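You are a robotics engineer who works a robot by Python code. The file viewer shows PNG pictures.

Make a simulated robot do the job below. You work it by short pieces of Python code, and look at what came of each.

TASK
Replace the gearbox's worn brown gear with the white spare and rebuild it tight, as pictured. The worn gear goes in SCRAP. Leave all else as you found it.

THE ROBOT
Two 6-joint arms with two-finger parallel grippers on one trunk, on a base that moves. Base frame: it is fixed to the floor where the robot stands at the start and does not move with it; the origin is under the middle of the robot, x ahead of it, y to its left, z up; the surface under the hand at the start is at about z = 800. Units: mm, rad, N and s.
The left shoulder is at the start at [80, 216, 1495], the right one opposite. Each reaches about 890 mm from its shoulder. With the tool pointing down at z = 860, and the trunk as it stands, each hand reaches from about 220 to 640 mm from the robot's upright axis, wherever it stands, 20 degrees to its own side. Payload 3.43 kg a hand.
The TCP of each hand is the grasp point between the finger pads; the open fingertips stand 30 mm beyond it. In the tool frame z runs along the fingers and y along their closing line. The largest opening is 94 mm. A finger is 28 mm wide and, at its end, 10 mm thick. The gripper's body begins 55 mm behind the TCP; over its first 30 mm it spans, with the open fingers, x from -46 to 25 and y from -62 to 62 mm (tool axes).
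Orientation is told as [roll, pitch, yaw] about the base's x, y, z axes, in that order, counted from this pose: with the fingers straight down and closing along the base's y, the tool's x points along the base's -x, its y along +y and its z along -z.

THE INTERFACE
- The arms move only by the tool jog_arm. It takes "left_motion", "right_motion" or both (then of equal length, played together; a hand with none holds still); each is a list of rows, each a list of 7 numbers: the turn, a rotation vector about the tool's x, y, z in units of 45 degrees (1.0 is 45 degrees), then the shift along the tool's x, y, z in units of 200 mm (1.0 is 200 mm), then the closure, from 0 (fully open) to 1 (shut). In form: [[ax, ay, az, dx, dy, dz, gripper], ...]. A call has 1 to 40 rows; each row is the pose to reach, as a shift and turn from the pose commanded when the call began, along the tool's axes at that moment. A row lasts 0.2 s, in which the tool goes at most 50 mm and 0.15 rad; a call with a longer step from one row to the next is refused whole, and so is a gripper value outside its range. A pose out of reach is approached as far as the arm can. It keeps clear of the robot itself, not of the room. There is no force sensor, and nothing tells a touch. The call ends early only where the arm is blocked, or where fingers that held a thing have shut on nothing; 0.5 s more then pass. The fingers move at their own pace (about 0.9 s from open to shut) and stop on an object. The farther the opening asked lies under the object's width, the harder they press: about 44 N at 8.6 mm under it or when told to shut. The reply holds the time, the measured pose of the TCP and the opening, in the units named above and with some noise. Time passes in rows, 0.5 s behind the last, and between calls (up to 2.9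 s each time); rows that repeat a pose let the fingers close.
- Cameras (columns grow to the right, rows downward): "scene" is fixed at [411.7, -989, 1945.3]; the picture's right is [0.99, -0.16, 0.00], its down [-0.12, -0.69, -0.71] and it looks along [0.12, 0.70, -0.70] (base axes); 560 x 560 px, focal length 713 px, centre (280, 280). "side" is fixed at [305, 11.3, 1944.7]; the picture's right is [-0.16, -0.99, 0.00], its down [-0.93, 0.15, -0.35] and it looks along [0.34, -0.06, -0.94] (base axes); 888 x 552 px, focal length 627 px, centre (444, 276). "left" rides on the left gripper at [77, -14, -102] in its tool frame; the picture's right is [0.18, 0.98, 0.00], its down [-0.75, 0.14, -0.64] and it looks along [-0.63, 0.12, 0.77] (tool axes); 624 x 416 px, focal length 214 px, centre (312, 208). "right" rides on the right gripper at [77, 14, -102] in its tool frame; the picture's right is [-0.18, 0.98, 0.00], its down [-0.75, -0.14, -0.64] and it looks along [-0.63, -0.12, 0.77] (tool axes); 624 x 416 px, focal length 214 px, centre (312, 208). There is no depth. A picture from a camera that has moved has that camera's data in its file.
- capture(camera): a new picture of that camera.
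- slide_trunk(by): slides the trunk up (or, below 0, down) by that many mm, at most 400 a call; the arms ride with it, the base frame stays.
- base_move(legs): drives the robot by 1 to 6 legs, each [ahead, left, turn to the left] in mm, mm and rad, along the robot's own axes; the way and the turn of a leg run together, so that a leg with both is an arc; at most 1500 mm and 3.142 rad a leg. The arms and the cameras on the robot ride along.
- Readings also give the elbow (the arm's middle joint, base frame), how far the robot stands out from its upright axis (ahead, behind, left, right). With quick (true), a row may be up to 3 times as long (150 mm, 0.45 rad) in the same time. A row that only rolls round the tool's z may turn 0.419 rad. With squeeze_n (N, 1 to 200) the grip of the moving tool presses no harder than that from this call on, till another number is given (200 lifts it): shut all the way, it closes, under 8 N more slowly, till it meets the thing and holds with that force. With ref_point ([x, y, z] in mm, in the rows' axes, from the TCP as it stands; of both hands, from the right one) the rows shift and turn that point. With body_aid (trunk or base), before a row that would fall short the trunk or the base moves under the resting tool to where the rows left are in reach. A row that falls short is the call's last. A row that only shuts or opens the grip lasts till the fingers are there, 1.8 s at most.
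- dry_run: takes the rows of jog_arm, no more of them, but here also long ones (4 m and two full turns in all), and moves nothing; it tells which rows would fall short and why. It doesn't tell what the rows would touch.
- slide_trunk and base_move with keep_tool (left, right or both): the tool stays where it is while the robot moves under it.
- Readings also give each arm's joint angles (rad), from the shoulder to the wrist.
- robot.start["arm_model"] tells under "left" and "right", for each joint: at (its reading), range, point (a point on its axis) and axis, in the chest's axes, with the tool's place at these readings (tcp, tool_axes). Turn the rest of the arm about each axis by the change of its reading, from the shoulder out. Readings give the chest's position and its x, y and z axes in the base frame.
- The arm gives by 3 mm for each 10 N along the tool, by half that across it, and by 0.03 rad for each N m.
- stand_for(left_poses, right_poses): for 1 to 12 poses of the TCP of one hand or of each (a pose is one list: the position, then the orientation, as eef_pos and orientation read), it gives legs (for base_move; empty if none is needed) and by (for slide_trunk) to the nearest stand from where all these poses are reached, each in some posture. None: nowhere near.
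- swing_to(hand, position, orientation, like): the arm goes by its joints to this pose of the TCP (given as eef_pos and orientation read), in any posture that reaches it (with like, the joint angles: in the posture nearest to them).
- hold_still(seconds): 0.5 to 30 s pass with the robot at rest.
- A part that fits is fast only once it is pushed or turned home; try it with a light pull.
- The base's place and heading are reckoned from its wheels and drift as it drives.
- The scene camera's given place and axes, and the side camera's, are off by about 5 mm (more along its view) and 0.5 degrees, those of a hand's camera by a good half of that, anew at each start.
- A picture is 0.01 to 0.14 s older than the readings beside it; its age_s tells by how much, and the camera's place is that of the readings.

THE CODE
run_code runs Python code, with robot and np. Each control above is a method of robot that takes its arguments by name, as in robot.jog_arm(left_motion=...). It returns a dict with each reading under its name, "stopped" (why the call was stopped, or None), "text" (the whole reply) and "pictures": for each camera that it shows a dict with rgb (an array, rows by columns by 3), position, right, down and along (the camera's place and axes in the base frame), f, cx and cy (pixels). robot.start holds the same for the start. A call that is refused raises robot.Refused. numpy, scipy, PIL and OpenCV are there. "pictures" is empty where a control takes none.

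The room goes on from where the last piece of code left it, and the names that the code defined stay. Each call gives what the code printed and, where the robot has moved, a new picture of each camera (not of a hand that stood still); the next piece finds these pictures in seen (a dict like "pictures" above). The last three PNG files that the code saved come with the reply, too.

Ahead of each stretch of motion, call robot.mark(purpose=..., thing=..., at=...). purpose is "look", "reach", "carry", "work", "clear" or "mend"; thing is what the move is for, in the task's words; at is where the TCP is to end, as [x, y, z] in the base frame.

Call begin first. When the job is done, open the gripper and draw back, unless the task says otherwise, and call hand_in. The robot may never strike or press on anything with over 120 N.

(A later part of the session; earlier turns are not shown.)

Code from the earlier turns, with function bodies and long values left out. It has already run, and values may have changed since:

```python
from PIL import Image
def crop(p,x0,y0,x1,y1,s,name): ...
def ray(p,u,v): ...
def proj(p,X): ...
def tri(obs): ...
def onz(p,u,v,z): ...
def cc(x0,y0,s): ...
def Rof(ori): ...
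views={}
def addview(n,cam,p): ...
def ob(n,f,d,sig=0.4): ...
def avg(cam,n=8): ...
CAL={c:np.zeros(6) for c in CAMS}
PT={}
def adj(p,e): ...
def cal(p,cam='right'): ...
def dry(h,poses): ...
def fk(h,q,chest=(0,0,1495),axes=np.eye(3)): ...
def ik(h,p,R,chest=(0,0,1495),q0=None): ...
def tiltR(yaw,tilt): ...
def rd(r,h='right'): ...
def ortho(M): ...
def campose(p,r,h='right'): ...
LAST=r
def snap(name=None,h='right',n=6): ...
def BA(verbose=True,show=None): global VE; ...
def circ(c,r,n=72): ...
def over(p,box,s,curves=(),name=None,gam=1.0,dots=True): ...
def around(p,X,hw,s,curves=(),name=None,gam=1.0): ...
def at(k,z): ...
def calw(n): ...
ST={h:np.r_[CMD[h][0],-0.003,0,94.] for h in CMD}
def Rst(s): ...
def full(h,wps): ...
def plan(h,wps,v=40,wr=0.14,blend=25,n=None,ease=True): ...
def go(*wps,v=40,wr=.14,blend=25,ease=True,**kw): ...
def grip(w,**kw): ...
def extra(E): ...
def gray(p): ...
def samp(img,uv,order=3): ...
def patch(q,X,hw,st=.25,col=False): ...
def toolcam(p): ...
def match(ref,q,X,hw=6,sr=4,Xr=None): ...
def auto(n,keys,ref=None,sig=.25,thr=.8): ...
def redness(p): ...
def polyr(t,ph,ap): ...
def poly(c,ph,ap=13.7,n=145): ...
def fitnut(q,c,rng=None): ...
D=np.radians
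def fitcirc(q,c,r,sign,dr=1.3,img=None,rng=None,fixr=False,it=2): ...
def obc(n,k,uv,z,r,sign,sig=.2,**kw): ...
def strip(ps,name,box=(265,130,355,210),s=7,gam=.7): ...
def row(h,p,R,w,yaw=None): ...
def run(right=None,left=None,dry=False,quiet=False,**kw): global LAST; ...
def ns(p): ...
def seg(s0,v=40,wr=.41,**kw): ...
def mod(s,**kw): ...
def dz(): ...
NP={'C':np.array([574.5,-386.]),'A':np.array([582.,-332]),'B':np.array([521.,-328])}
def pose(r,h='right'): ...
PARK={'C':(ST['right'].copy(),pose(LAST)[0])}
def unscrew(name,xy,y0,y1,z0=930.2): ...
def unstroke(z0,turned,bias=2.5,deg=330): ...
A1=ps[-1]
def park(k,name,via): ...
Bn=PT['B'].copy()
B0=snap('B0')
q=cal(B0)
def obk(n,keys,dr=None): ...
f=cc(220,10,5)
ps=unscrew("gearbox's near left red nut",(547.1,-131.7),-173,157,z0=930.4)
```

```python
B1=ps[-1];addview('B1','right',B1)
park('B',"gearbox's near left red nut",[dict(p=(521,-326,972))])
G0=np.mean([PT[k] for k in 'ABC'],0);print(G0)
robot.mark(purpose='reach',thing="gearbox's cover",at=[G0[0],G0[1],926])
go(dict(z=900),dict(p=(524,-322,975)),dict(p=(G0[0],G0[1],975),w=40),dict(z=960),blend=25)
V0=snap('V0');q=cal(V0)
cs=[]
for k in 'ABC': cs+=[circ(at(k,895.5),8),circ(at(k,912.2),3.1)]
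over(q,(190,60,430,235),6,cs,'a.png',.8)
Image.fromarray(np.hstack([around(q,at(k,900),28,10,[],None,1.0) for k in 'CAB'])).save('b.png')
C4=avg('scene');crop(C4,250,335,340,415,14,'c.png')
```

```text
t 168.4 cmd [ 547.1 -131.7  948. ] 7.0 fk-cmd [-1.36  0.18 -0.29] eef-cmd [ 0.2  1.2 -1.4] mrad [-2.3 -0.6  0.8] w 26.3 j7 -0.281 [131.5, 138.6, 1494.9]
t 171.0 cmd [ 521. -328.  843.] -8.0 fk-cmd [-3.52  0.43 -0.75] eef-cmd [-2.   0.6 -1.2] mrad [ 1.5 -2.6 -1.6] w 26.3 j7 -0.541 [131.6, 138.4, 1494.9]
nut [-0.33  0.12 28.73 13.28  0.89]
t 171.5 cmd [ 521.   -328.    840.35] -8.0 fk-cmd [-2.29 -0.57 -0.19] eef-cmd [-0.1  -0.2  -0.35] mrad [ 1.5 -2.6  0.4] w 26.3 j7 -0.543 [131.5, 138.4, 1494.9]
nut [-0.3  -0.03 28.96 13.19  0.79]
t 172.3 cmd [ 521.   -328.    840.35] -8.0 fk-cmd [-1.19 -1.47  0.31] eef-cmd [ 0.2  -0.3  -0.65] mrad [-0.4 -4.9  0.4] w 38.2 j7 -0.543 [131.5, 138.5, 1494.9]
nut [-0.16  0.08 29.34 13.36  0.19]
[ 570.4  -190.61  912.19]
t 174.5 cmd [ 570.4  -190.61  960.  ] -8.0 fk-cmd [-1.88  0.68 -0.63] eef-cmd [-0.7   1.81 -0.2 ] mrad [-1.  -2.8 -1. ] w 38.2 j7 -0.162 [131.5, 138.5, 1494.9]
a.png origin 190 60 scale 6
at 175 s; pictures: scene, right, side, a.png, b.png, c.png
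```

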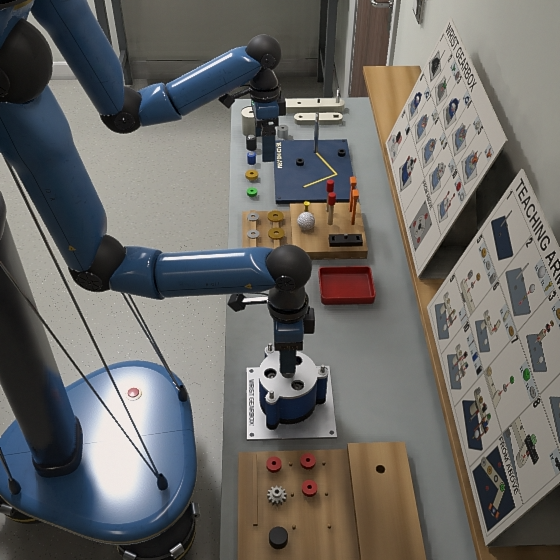

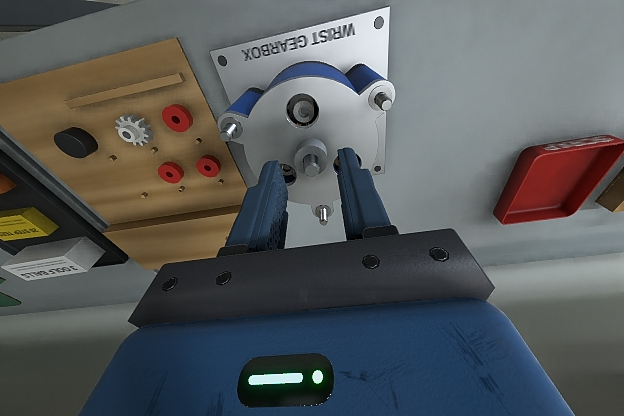

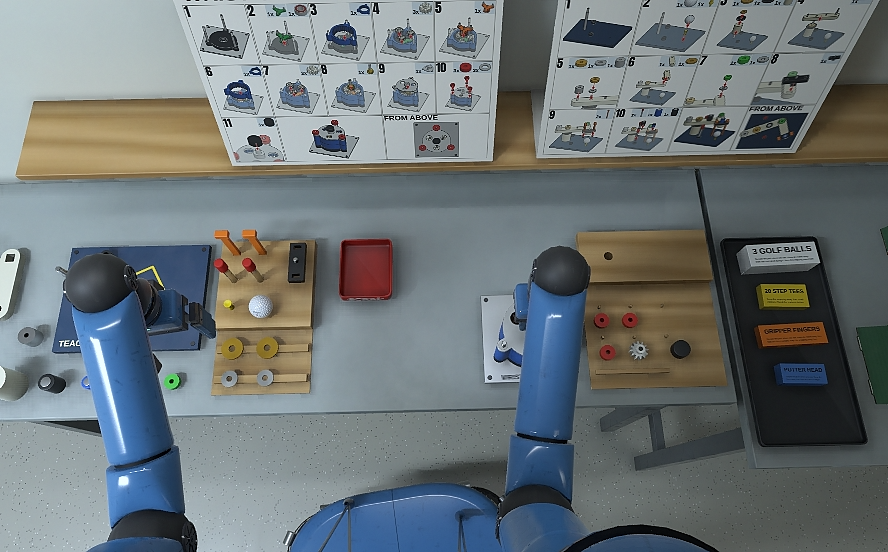

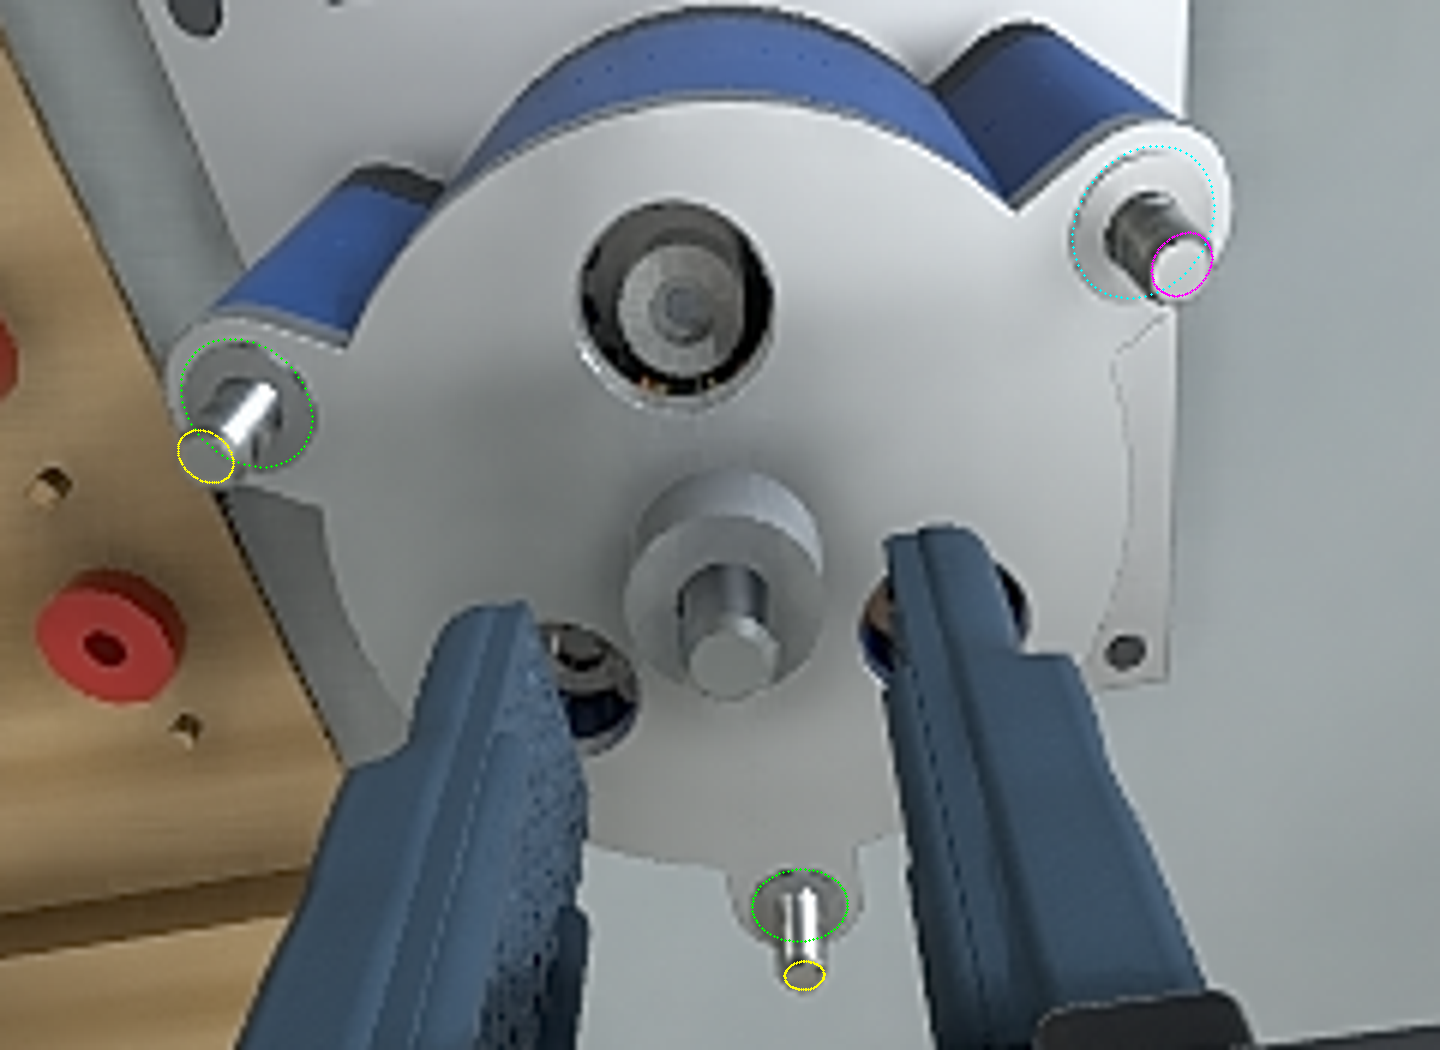

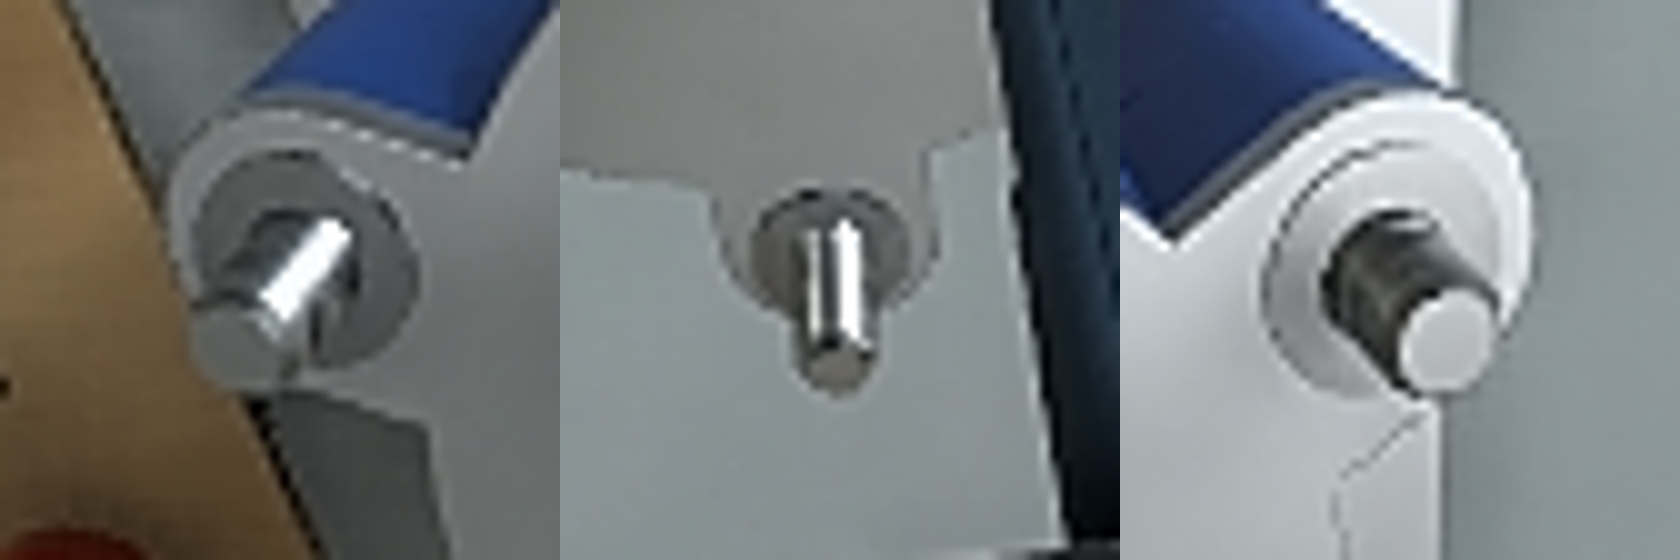

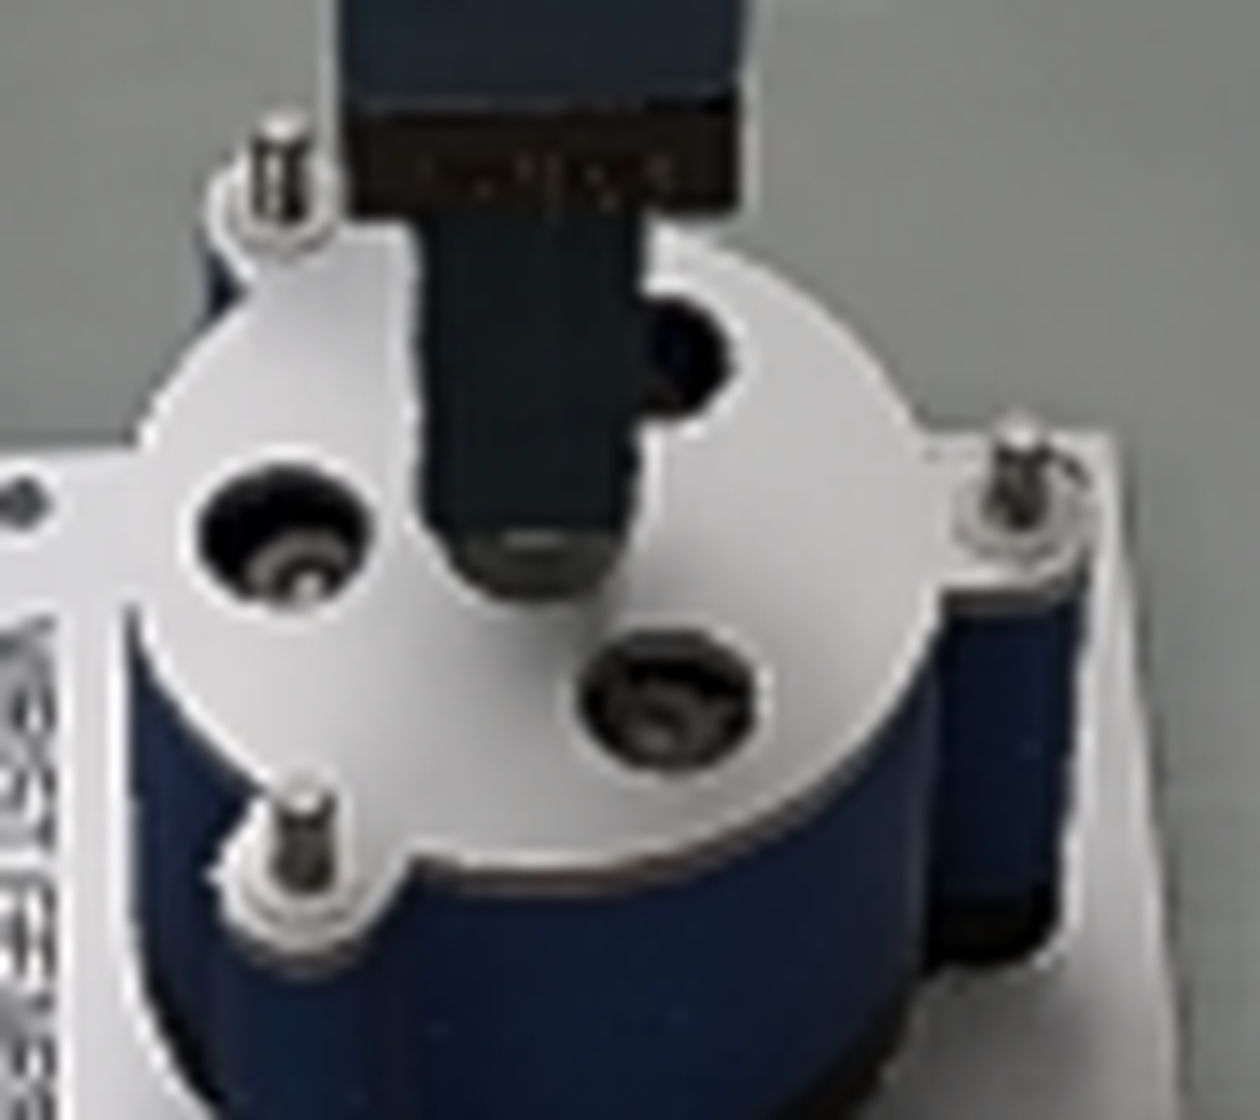

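```python
obk('V0',['sNL','sNR','sFL','wN','B']);obk('B1',['sNL','sNR','sFL','wN','hole'])
f=cc(190,60,6);ob('V0',f,dict(SH=(729,663),A=(803,976),C=(206,461)),.35)
ob('B0',cc(220,10,5),dict(SH=(941,631)),.3);ob('R10',cc(100,0,4),dict(SH=(470,495)),.4)
BA(show=['A','B','C','SH'])
for n in['V0','B0','R10']:
    for z in(905,906,907): print(n,fitcirc(calw(n),np.r_[G0[:2],z],12,0))
go(dict(p=(571.6,-190.8,926.0)),v=15)
V1=snap('V1')
grip(0)
V2=snap('V2');print(V1['tcp'],V2['tcp'])
strip([V1,V2],'a.png',(170,70,450,250),3,.9)
```

```text
V0 sNL [-0.24  1.28] 4.4 0.05
V0 sNR [0.6  0.65] 4.4 0.06
V0 sFL [-0.27  0.83] 4.44 0.11
V0 wN [-0.25 -0.26] 11.29 0.1
V0 B [-0.31  1.04] 3.03 0.05
B1 sNL [-0.09  1.41] 4.41 0.05
B1 sNR [0.54 1.16] 4.46 0.09
B1 sFL [-0.11  1.05] 4.23 0.11
B1 wN [-0.18  1.53] 12.05 0.15
B1 hole [0.01 0.42] 8.41 0.2
odo [ 2.38  2.79 -0.4 ]
side [-0.5   0.9  -3.88] [ 0.02 -0.08  0.27] +- [2.84 3.07 2.78] [0.16 0.15 0.15]
scene [-0.61  0.11 -2.79] [-0.22  0.59  0.15] +- [3.94 4.   2.75] [0.17 0.17 0.15]
right [ 1.26 -0.71  3.18] [-0.13 -0.12  0.25] +- [0.15 0.47 0.59] [0.05 0.05 0.05]
left [-2.66 -1.4  -0.67] [ 0.17  0.09 -0.1 ] +- [1.12 1.35 1.36] [0.18 0.15 0.17]
A [ 633.67 -199.46  912.08] [0.17 0.15 0.74]
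B [ 546.68 -131.64  912.57] [0.15 0.16 0.75]
C [ 531.11 -240.86  912.43] [0.13 0.16 0.76]
SH [ 570.49 -190.35  922.75] [0.17 0.16 0.78]
S0 rms 0.15  {}
C0 rms 0.18  {}
R0 rms 0.32 [ 0.    0.17 -0.21 -0.35  0.17 -0.09] {}
L0 rms 0.33 [-0.03 -0.02 -0.    0.08  0.04 -0.04] {'wN': [1.0, 0.2]}
R1 rms 0.16 [-0.12  0.6   0.18 -1.85 -0.2   0.01] {}
R2 rms 0.23 [-0.05 -0.1   0.17  0.09  0.37 -0.17] {}
R3 rms 0.27 [ 0.06  0.37 -0.33 -0.28  0.23 -0.48] {'pinN': [-0.2, -1.0]}
R5 rms 0.12 [-0.37  0.57 -0.08 -0.84 -0.4  -0.08] {}
R7 rms 0.1 [-0.05 -0.17  0.15 -0.18 -0.02 -0.1 ] {}
R8 rms 0.28 [ 0.21  0.29  0.05 -0.24  0.3   0.05] {}
R10 rms 0.18 [-0.13 -0.16 -0.63  0.68  0.59 -0.27] {}
N2 rms 0.27 [ 0.39  0.14  0.3   0.46 -0.62  1.07] {}
N3 rms 0.25 [-0.09 -0.26  0.23  0.16 -0.15  0.33] {}
N6 rms 0.36 [ 0.04 -0.31 -0.13  0.05 -0.63  0.79] {}
N7 rms 0.22 [ 0.04  0.02  0.38  0.18  0.31 -0.58] {}
N8 rms 0.15 [-0.15 -0.55 -0.03  0.43 -0.39  0.17] {}
A0 rms 0.12 [ 0.19 -0.19  0.06  0.01  0.55  0.16] {}
A1 rms 0.15 [ 0.61  0.07 -0.05 -0.15  0.05  1.13] {}
PA rms 0.07 [ 0.02 -0.34 -0.25  0.35  0.01  0.04] {}
B0 rms 0.28 [-0.21  0.48  0.65 -0.56 -0.11 -0.3 ] {}
B1 rms 0.13 [ 0.03 -0.61 -0.15  0.78 -0.07 -0.29] {}
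V0 rms 0.25 [ 0.05 -0.   -0.35  0.89  0.2  -0.66] {}
V0 (array([ 572.15, -191.36,  905.  ]), np.float64(13.093476690174802), np.float64(0.1242969594819332))
V0 (array([ 571.83, -191.24,  906.  ]), np.float64(13.129682222177937), np.float64(0.07530479532594292))
V0 (array([ 571.39, -191.07,  907.  ]), np.float64(13.084248375770988), np.float64(0.09196028510718968))
B0 (array([ 569.34, -191.92,  905.  ]), np.float64(13.015288321372354), np.float64(0.15468820271014128))
B0 (array([ 569.51, -191.81,  906.  ]), np.float64(13.168468953736053), np.float64(0.07995928670716079))
B0 (array([ 569.8 , -191.48,  907.  ]), np.float64(13.144445033289404), np.float64(0.0810407367012953))
R10 (array([ 569.56, -189.6 ,  905.  ]), np.float64(13.227799327037483), np.float64(0.18535826872030547))
R10 (array([ 569.72, -189.95,  906.  ]), np.float64(13.219332671680386), np.float64(0.17417640773161214))
R10 (array([ 569.95, -190.33,  907.  ]), np.float64(13.144308385820645), np.float64(0.18857945723504077))
t 176.1 cmd [ 571.6 -190.8  926. ] -8.0 fk-cmd [-1.04 -0.14 -0.24] eef-cmd [ 0.6 -0.3 -0.4] mrad [ 1.5 -1.5  1.2] w 38.2 j7 -0.166 [131.4, 138.5, 1494.9]
t 176.8 cmd [ 571.6 -190.8  926. ] -8.0 fk-cmd [-1.52  0.01  0.28] eef-cmd [ 0.9  0.  -0.4] mrad [ 1.2 -2.5  1.2] w 25.2 j7 -0.166 [131.5, 138.6, 1494.9]
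[ 570.56 -190.94  925.76] [ 570.08 -190.79  926.28]
at 177 s; pictures: scene, right, side, a.png
```

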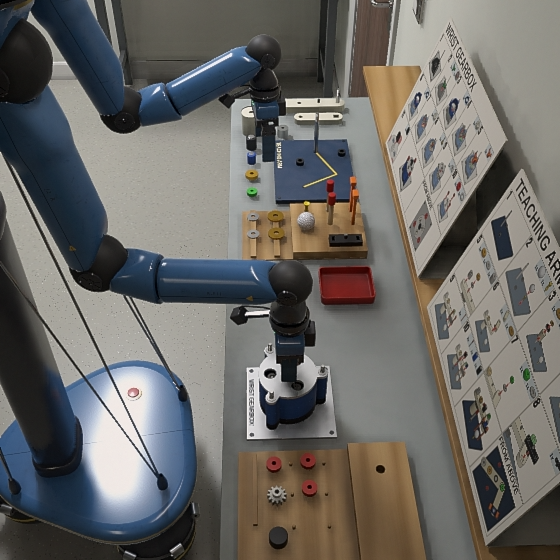

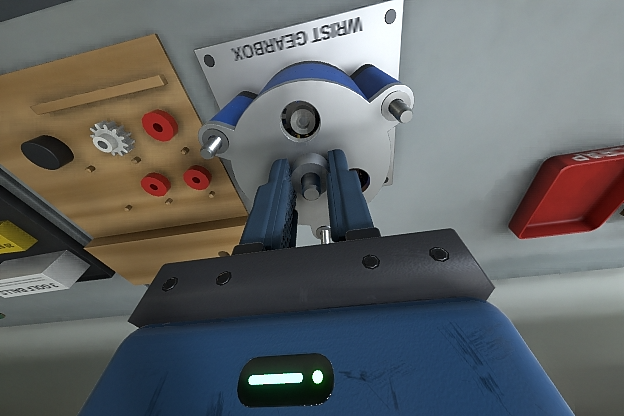

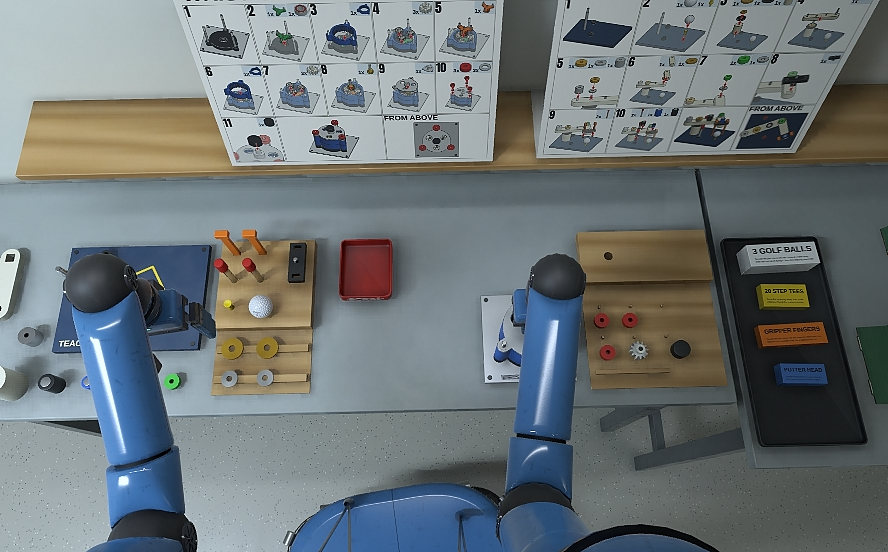

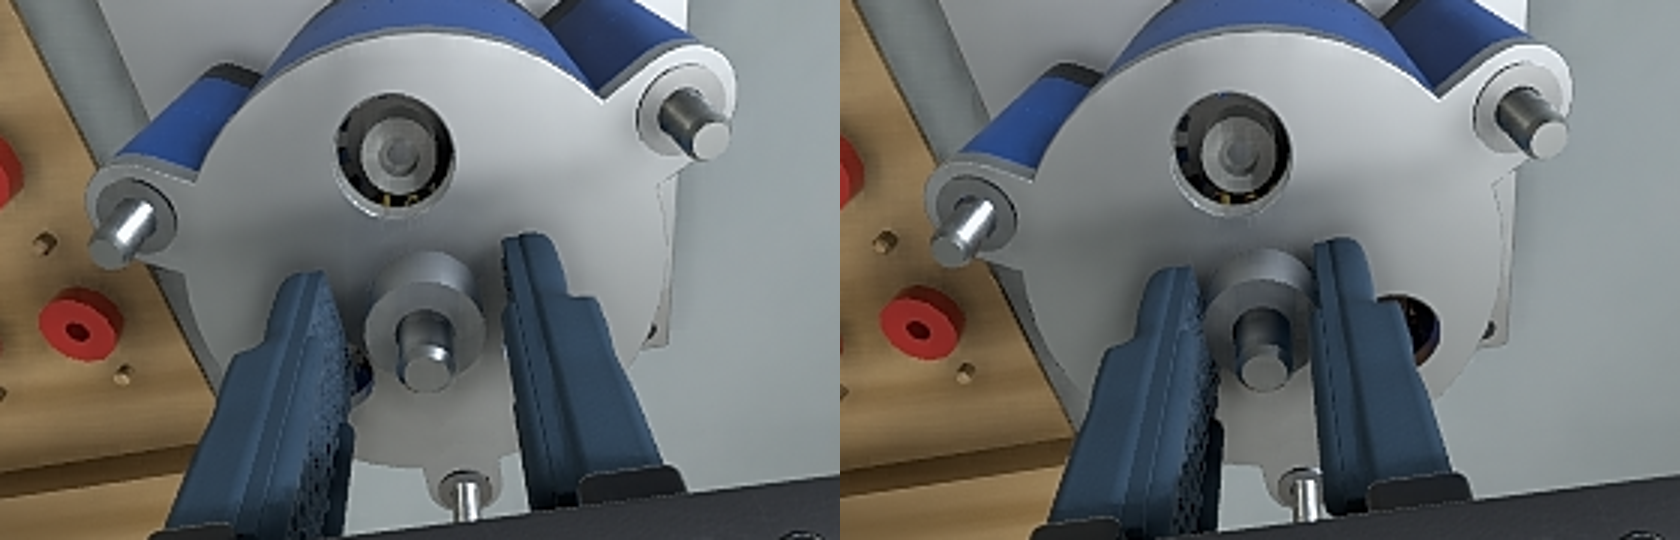

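```python
robot.mark(purpose='carry',thing="gearbox's cover",at=[590,0,837])
go(dict(z=937),v=3)
V3=snap('V3');print(V3['tcp'])
Image.fromarray(np.hstack([over(cal(p),(170,50,450,250),3,[PT['SH'],PT['B'],PT['C']],None,.9) for p in(V2,V3)])).save('a.png')
```

```text
t 178.4 cmd [ 571.6 -190.8  937. ] -8.0 fk-cmd [-2.07 -0.61  0.35] eef-cmd [ 1.  -0.2  0.2] mrad [ 0.5 -4.4 -0.8] w 25.2 j7 -0.166 [131.8, 138.5, 1494.9]
[ 569.53 -191.41  937.35]
at 178 s; pictures: scene, right, side, a.png
```

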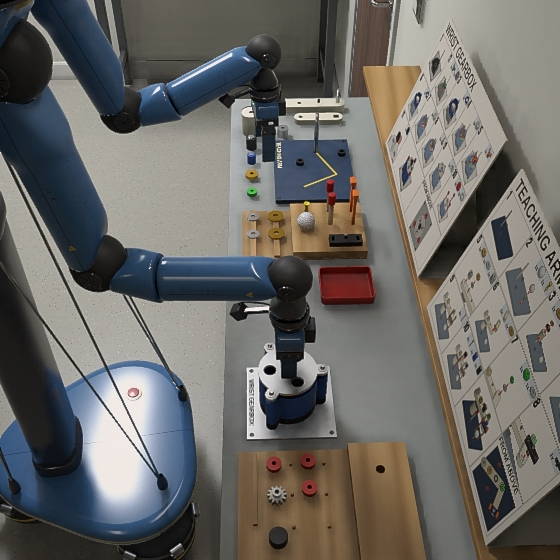

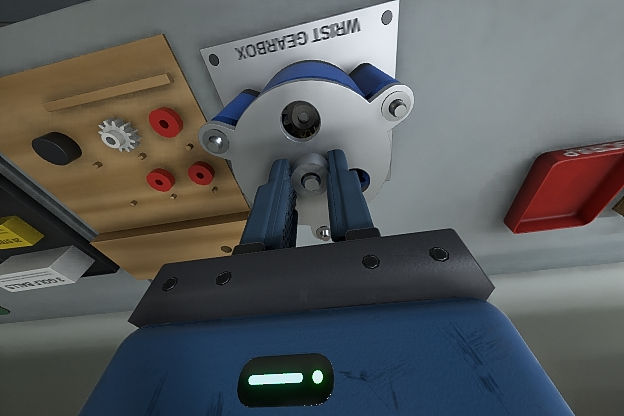

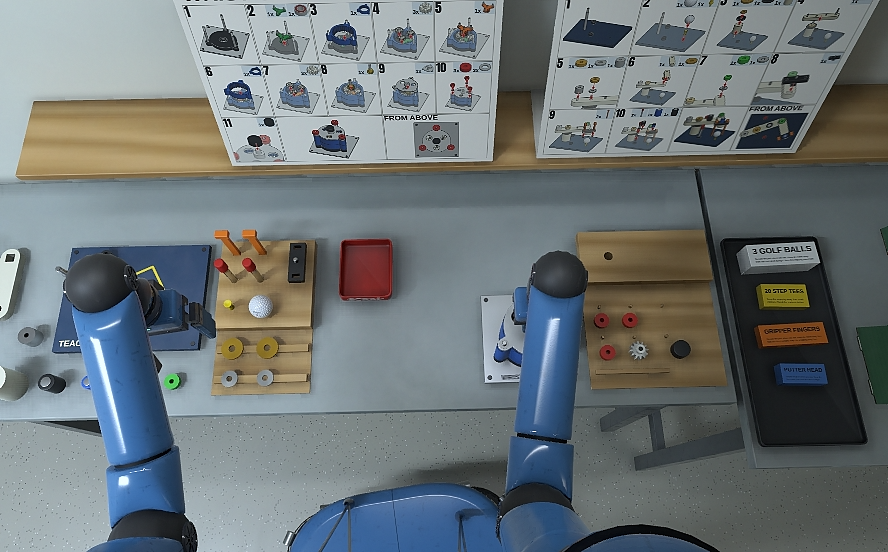

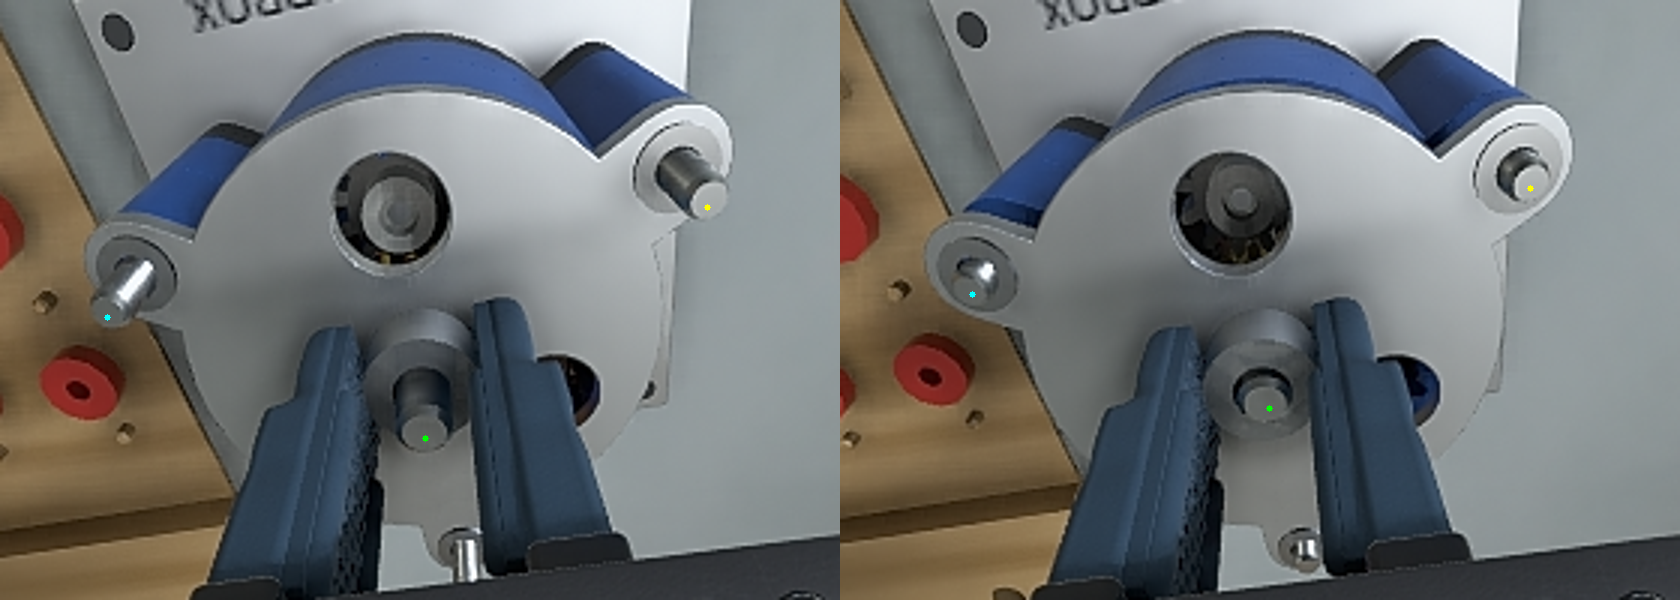

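```python
go(dict(z=953),v=4)
V4=snap('V4');print(V4['tcp'])
go(dict(z=975),v=6)
V5=snap('V5');print(V5['tcp'])
Image.fromarray(np.hstack([over(cal(p),(170,50,450,250),3,[PT['SH'],PT['B'],PT['C']],None,.9) for p in(V4,V5)])).save('a.png')
C5=avg('scene');crop(C5,250,320,340,415,12,'c.png')
```

```text
t 180.2 cmd [ 571.6 -190.8  953. ] -8.0 fk-cmd [-1.86 -1.08  0.23] eef-cmd [-1.2 -1.2 -0.4] mrad [ 1.1 -2.4  0.3] w 25.2 j7 -0.168 [131.5, 138.4, 1494.9]
[ 569.74 -191.88  953.23]
t 181.6 cmd [ 571.6 -190.8  975. ] -8.0 fk-cmd [-2.17 -0.59  0.15] eef-cmd [-0.6 -0.4 -0.6] mrad [ 1.1 -2.4  1.5] w 25.2 j7 -0.168 [131.6, 138.5, 1494.9]
[ 569.43 -191.39  975.15]
at 182 s; pictures: scene, right, side, a.png, c.png
```

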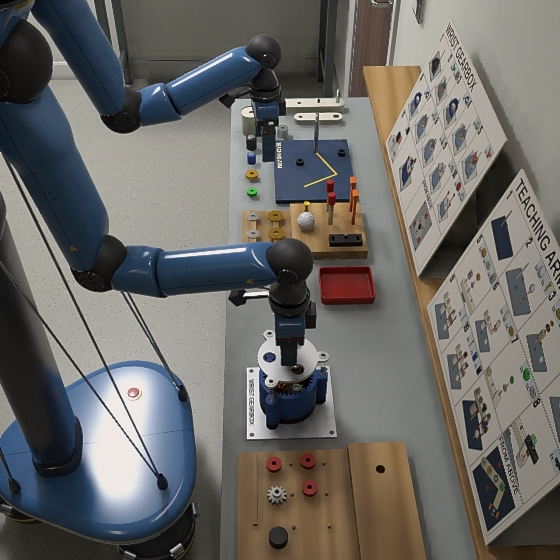

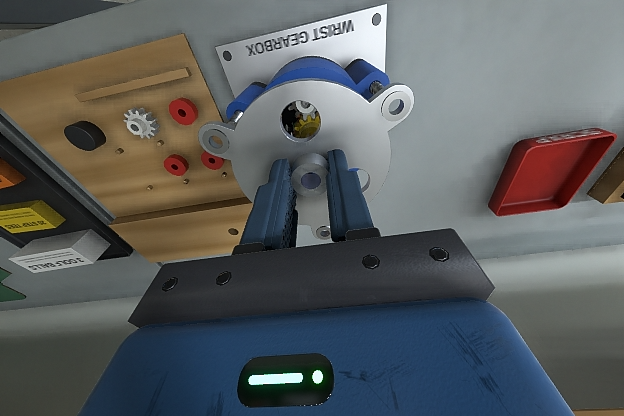

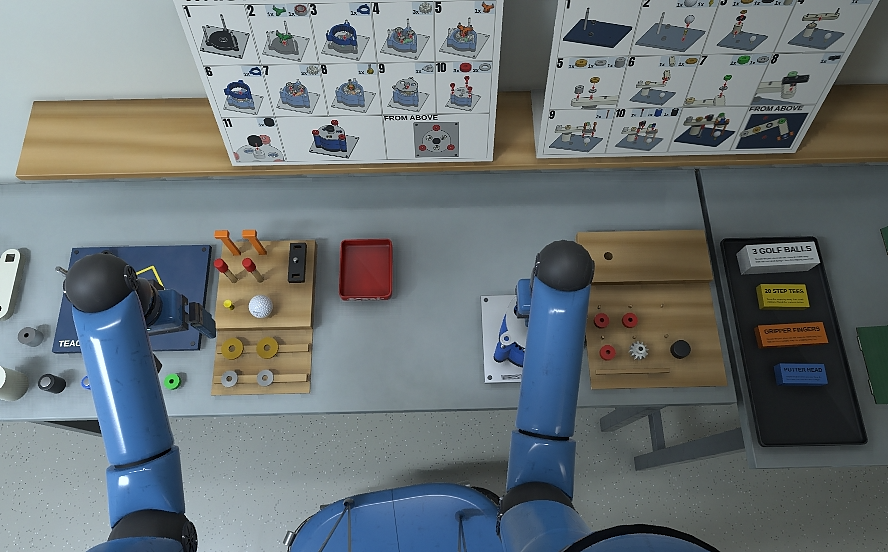

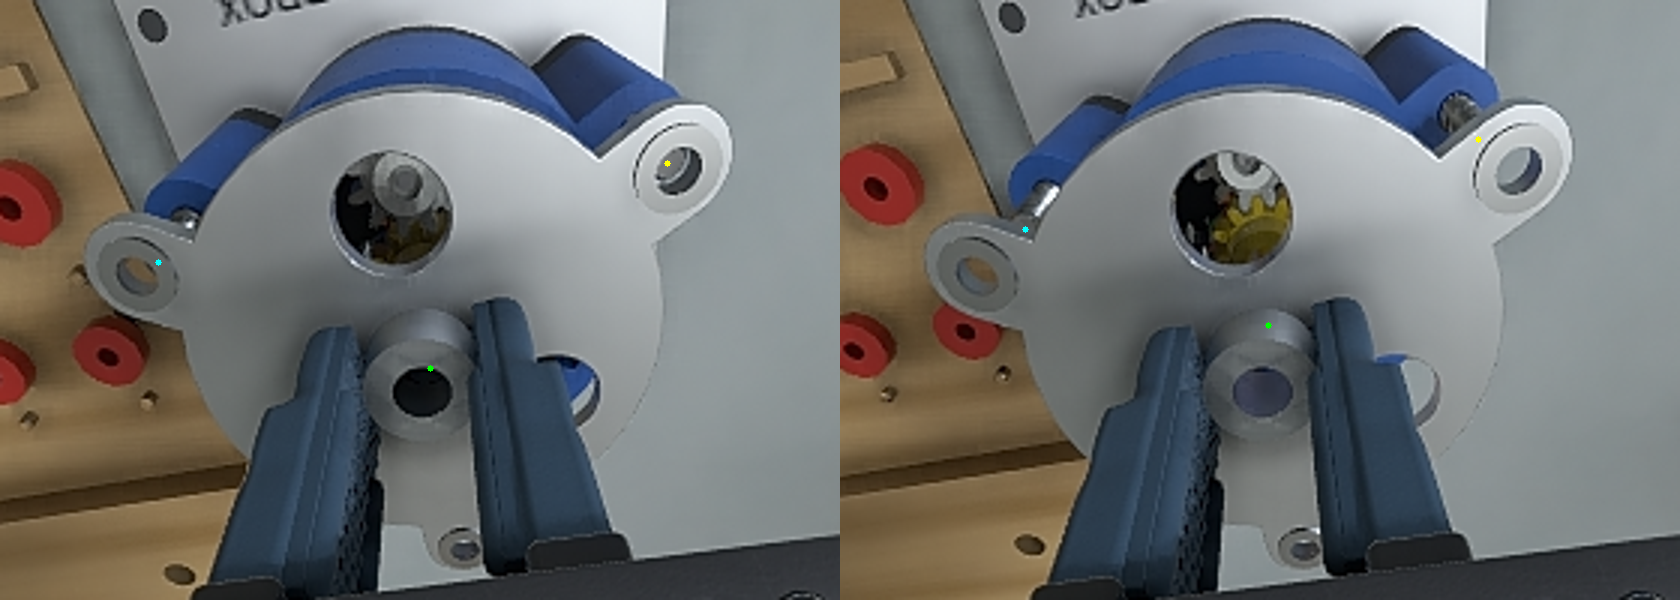

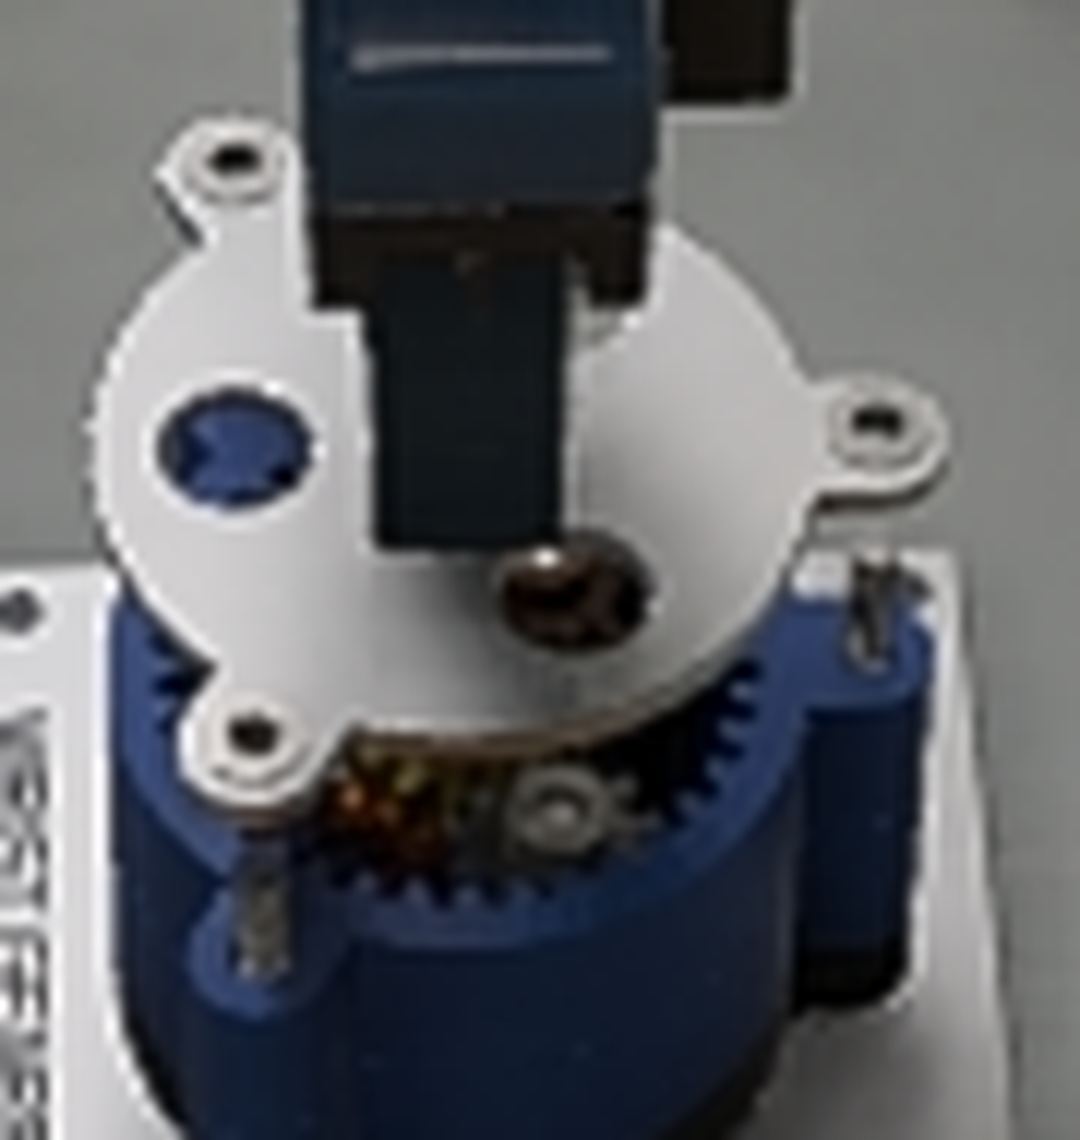

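```python
CP=np.array([585.,0])
go(dict(z=988),dict(p=(CP[0],CP[1],988)),dict(z=852),v=24,blend=30)
V6=snap('V6');print(V6['tcp'])
Image.fromarray(np.hstack([over(cal(p),(170,50,450,250),3,[],None,.9) for p in(V5,V6)])).save('a.png')
over(cal(V6),(0,0,230,260),5,[PT['sNL'],PT['sFL']],'b.png',.8)
S4=avg('side');crop(S4,490,275,585,375,12,'c.png')
```

```text
t 185.3 cmd [585.   0. 852.] -8.0 fk-cmd [-1.89 -1.74 -0.01] eef-cmd [-0.2 -1.3 -1.6] mrad [ 0.4 -2.9 -1. ] w 25.2 j7 0.34 [131.6, 138.6, 1494.9]
[583.11  -1.74 851.99]
b.png origin 0 0 scale 5
at 185 s; pictures: scene, right, side, a.png, b.png, c.png
```

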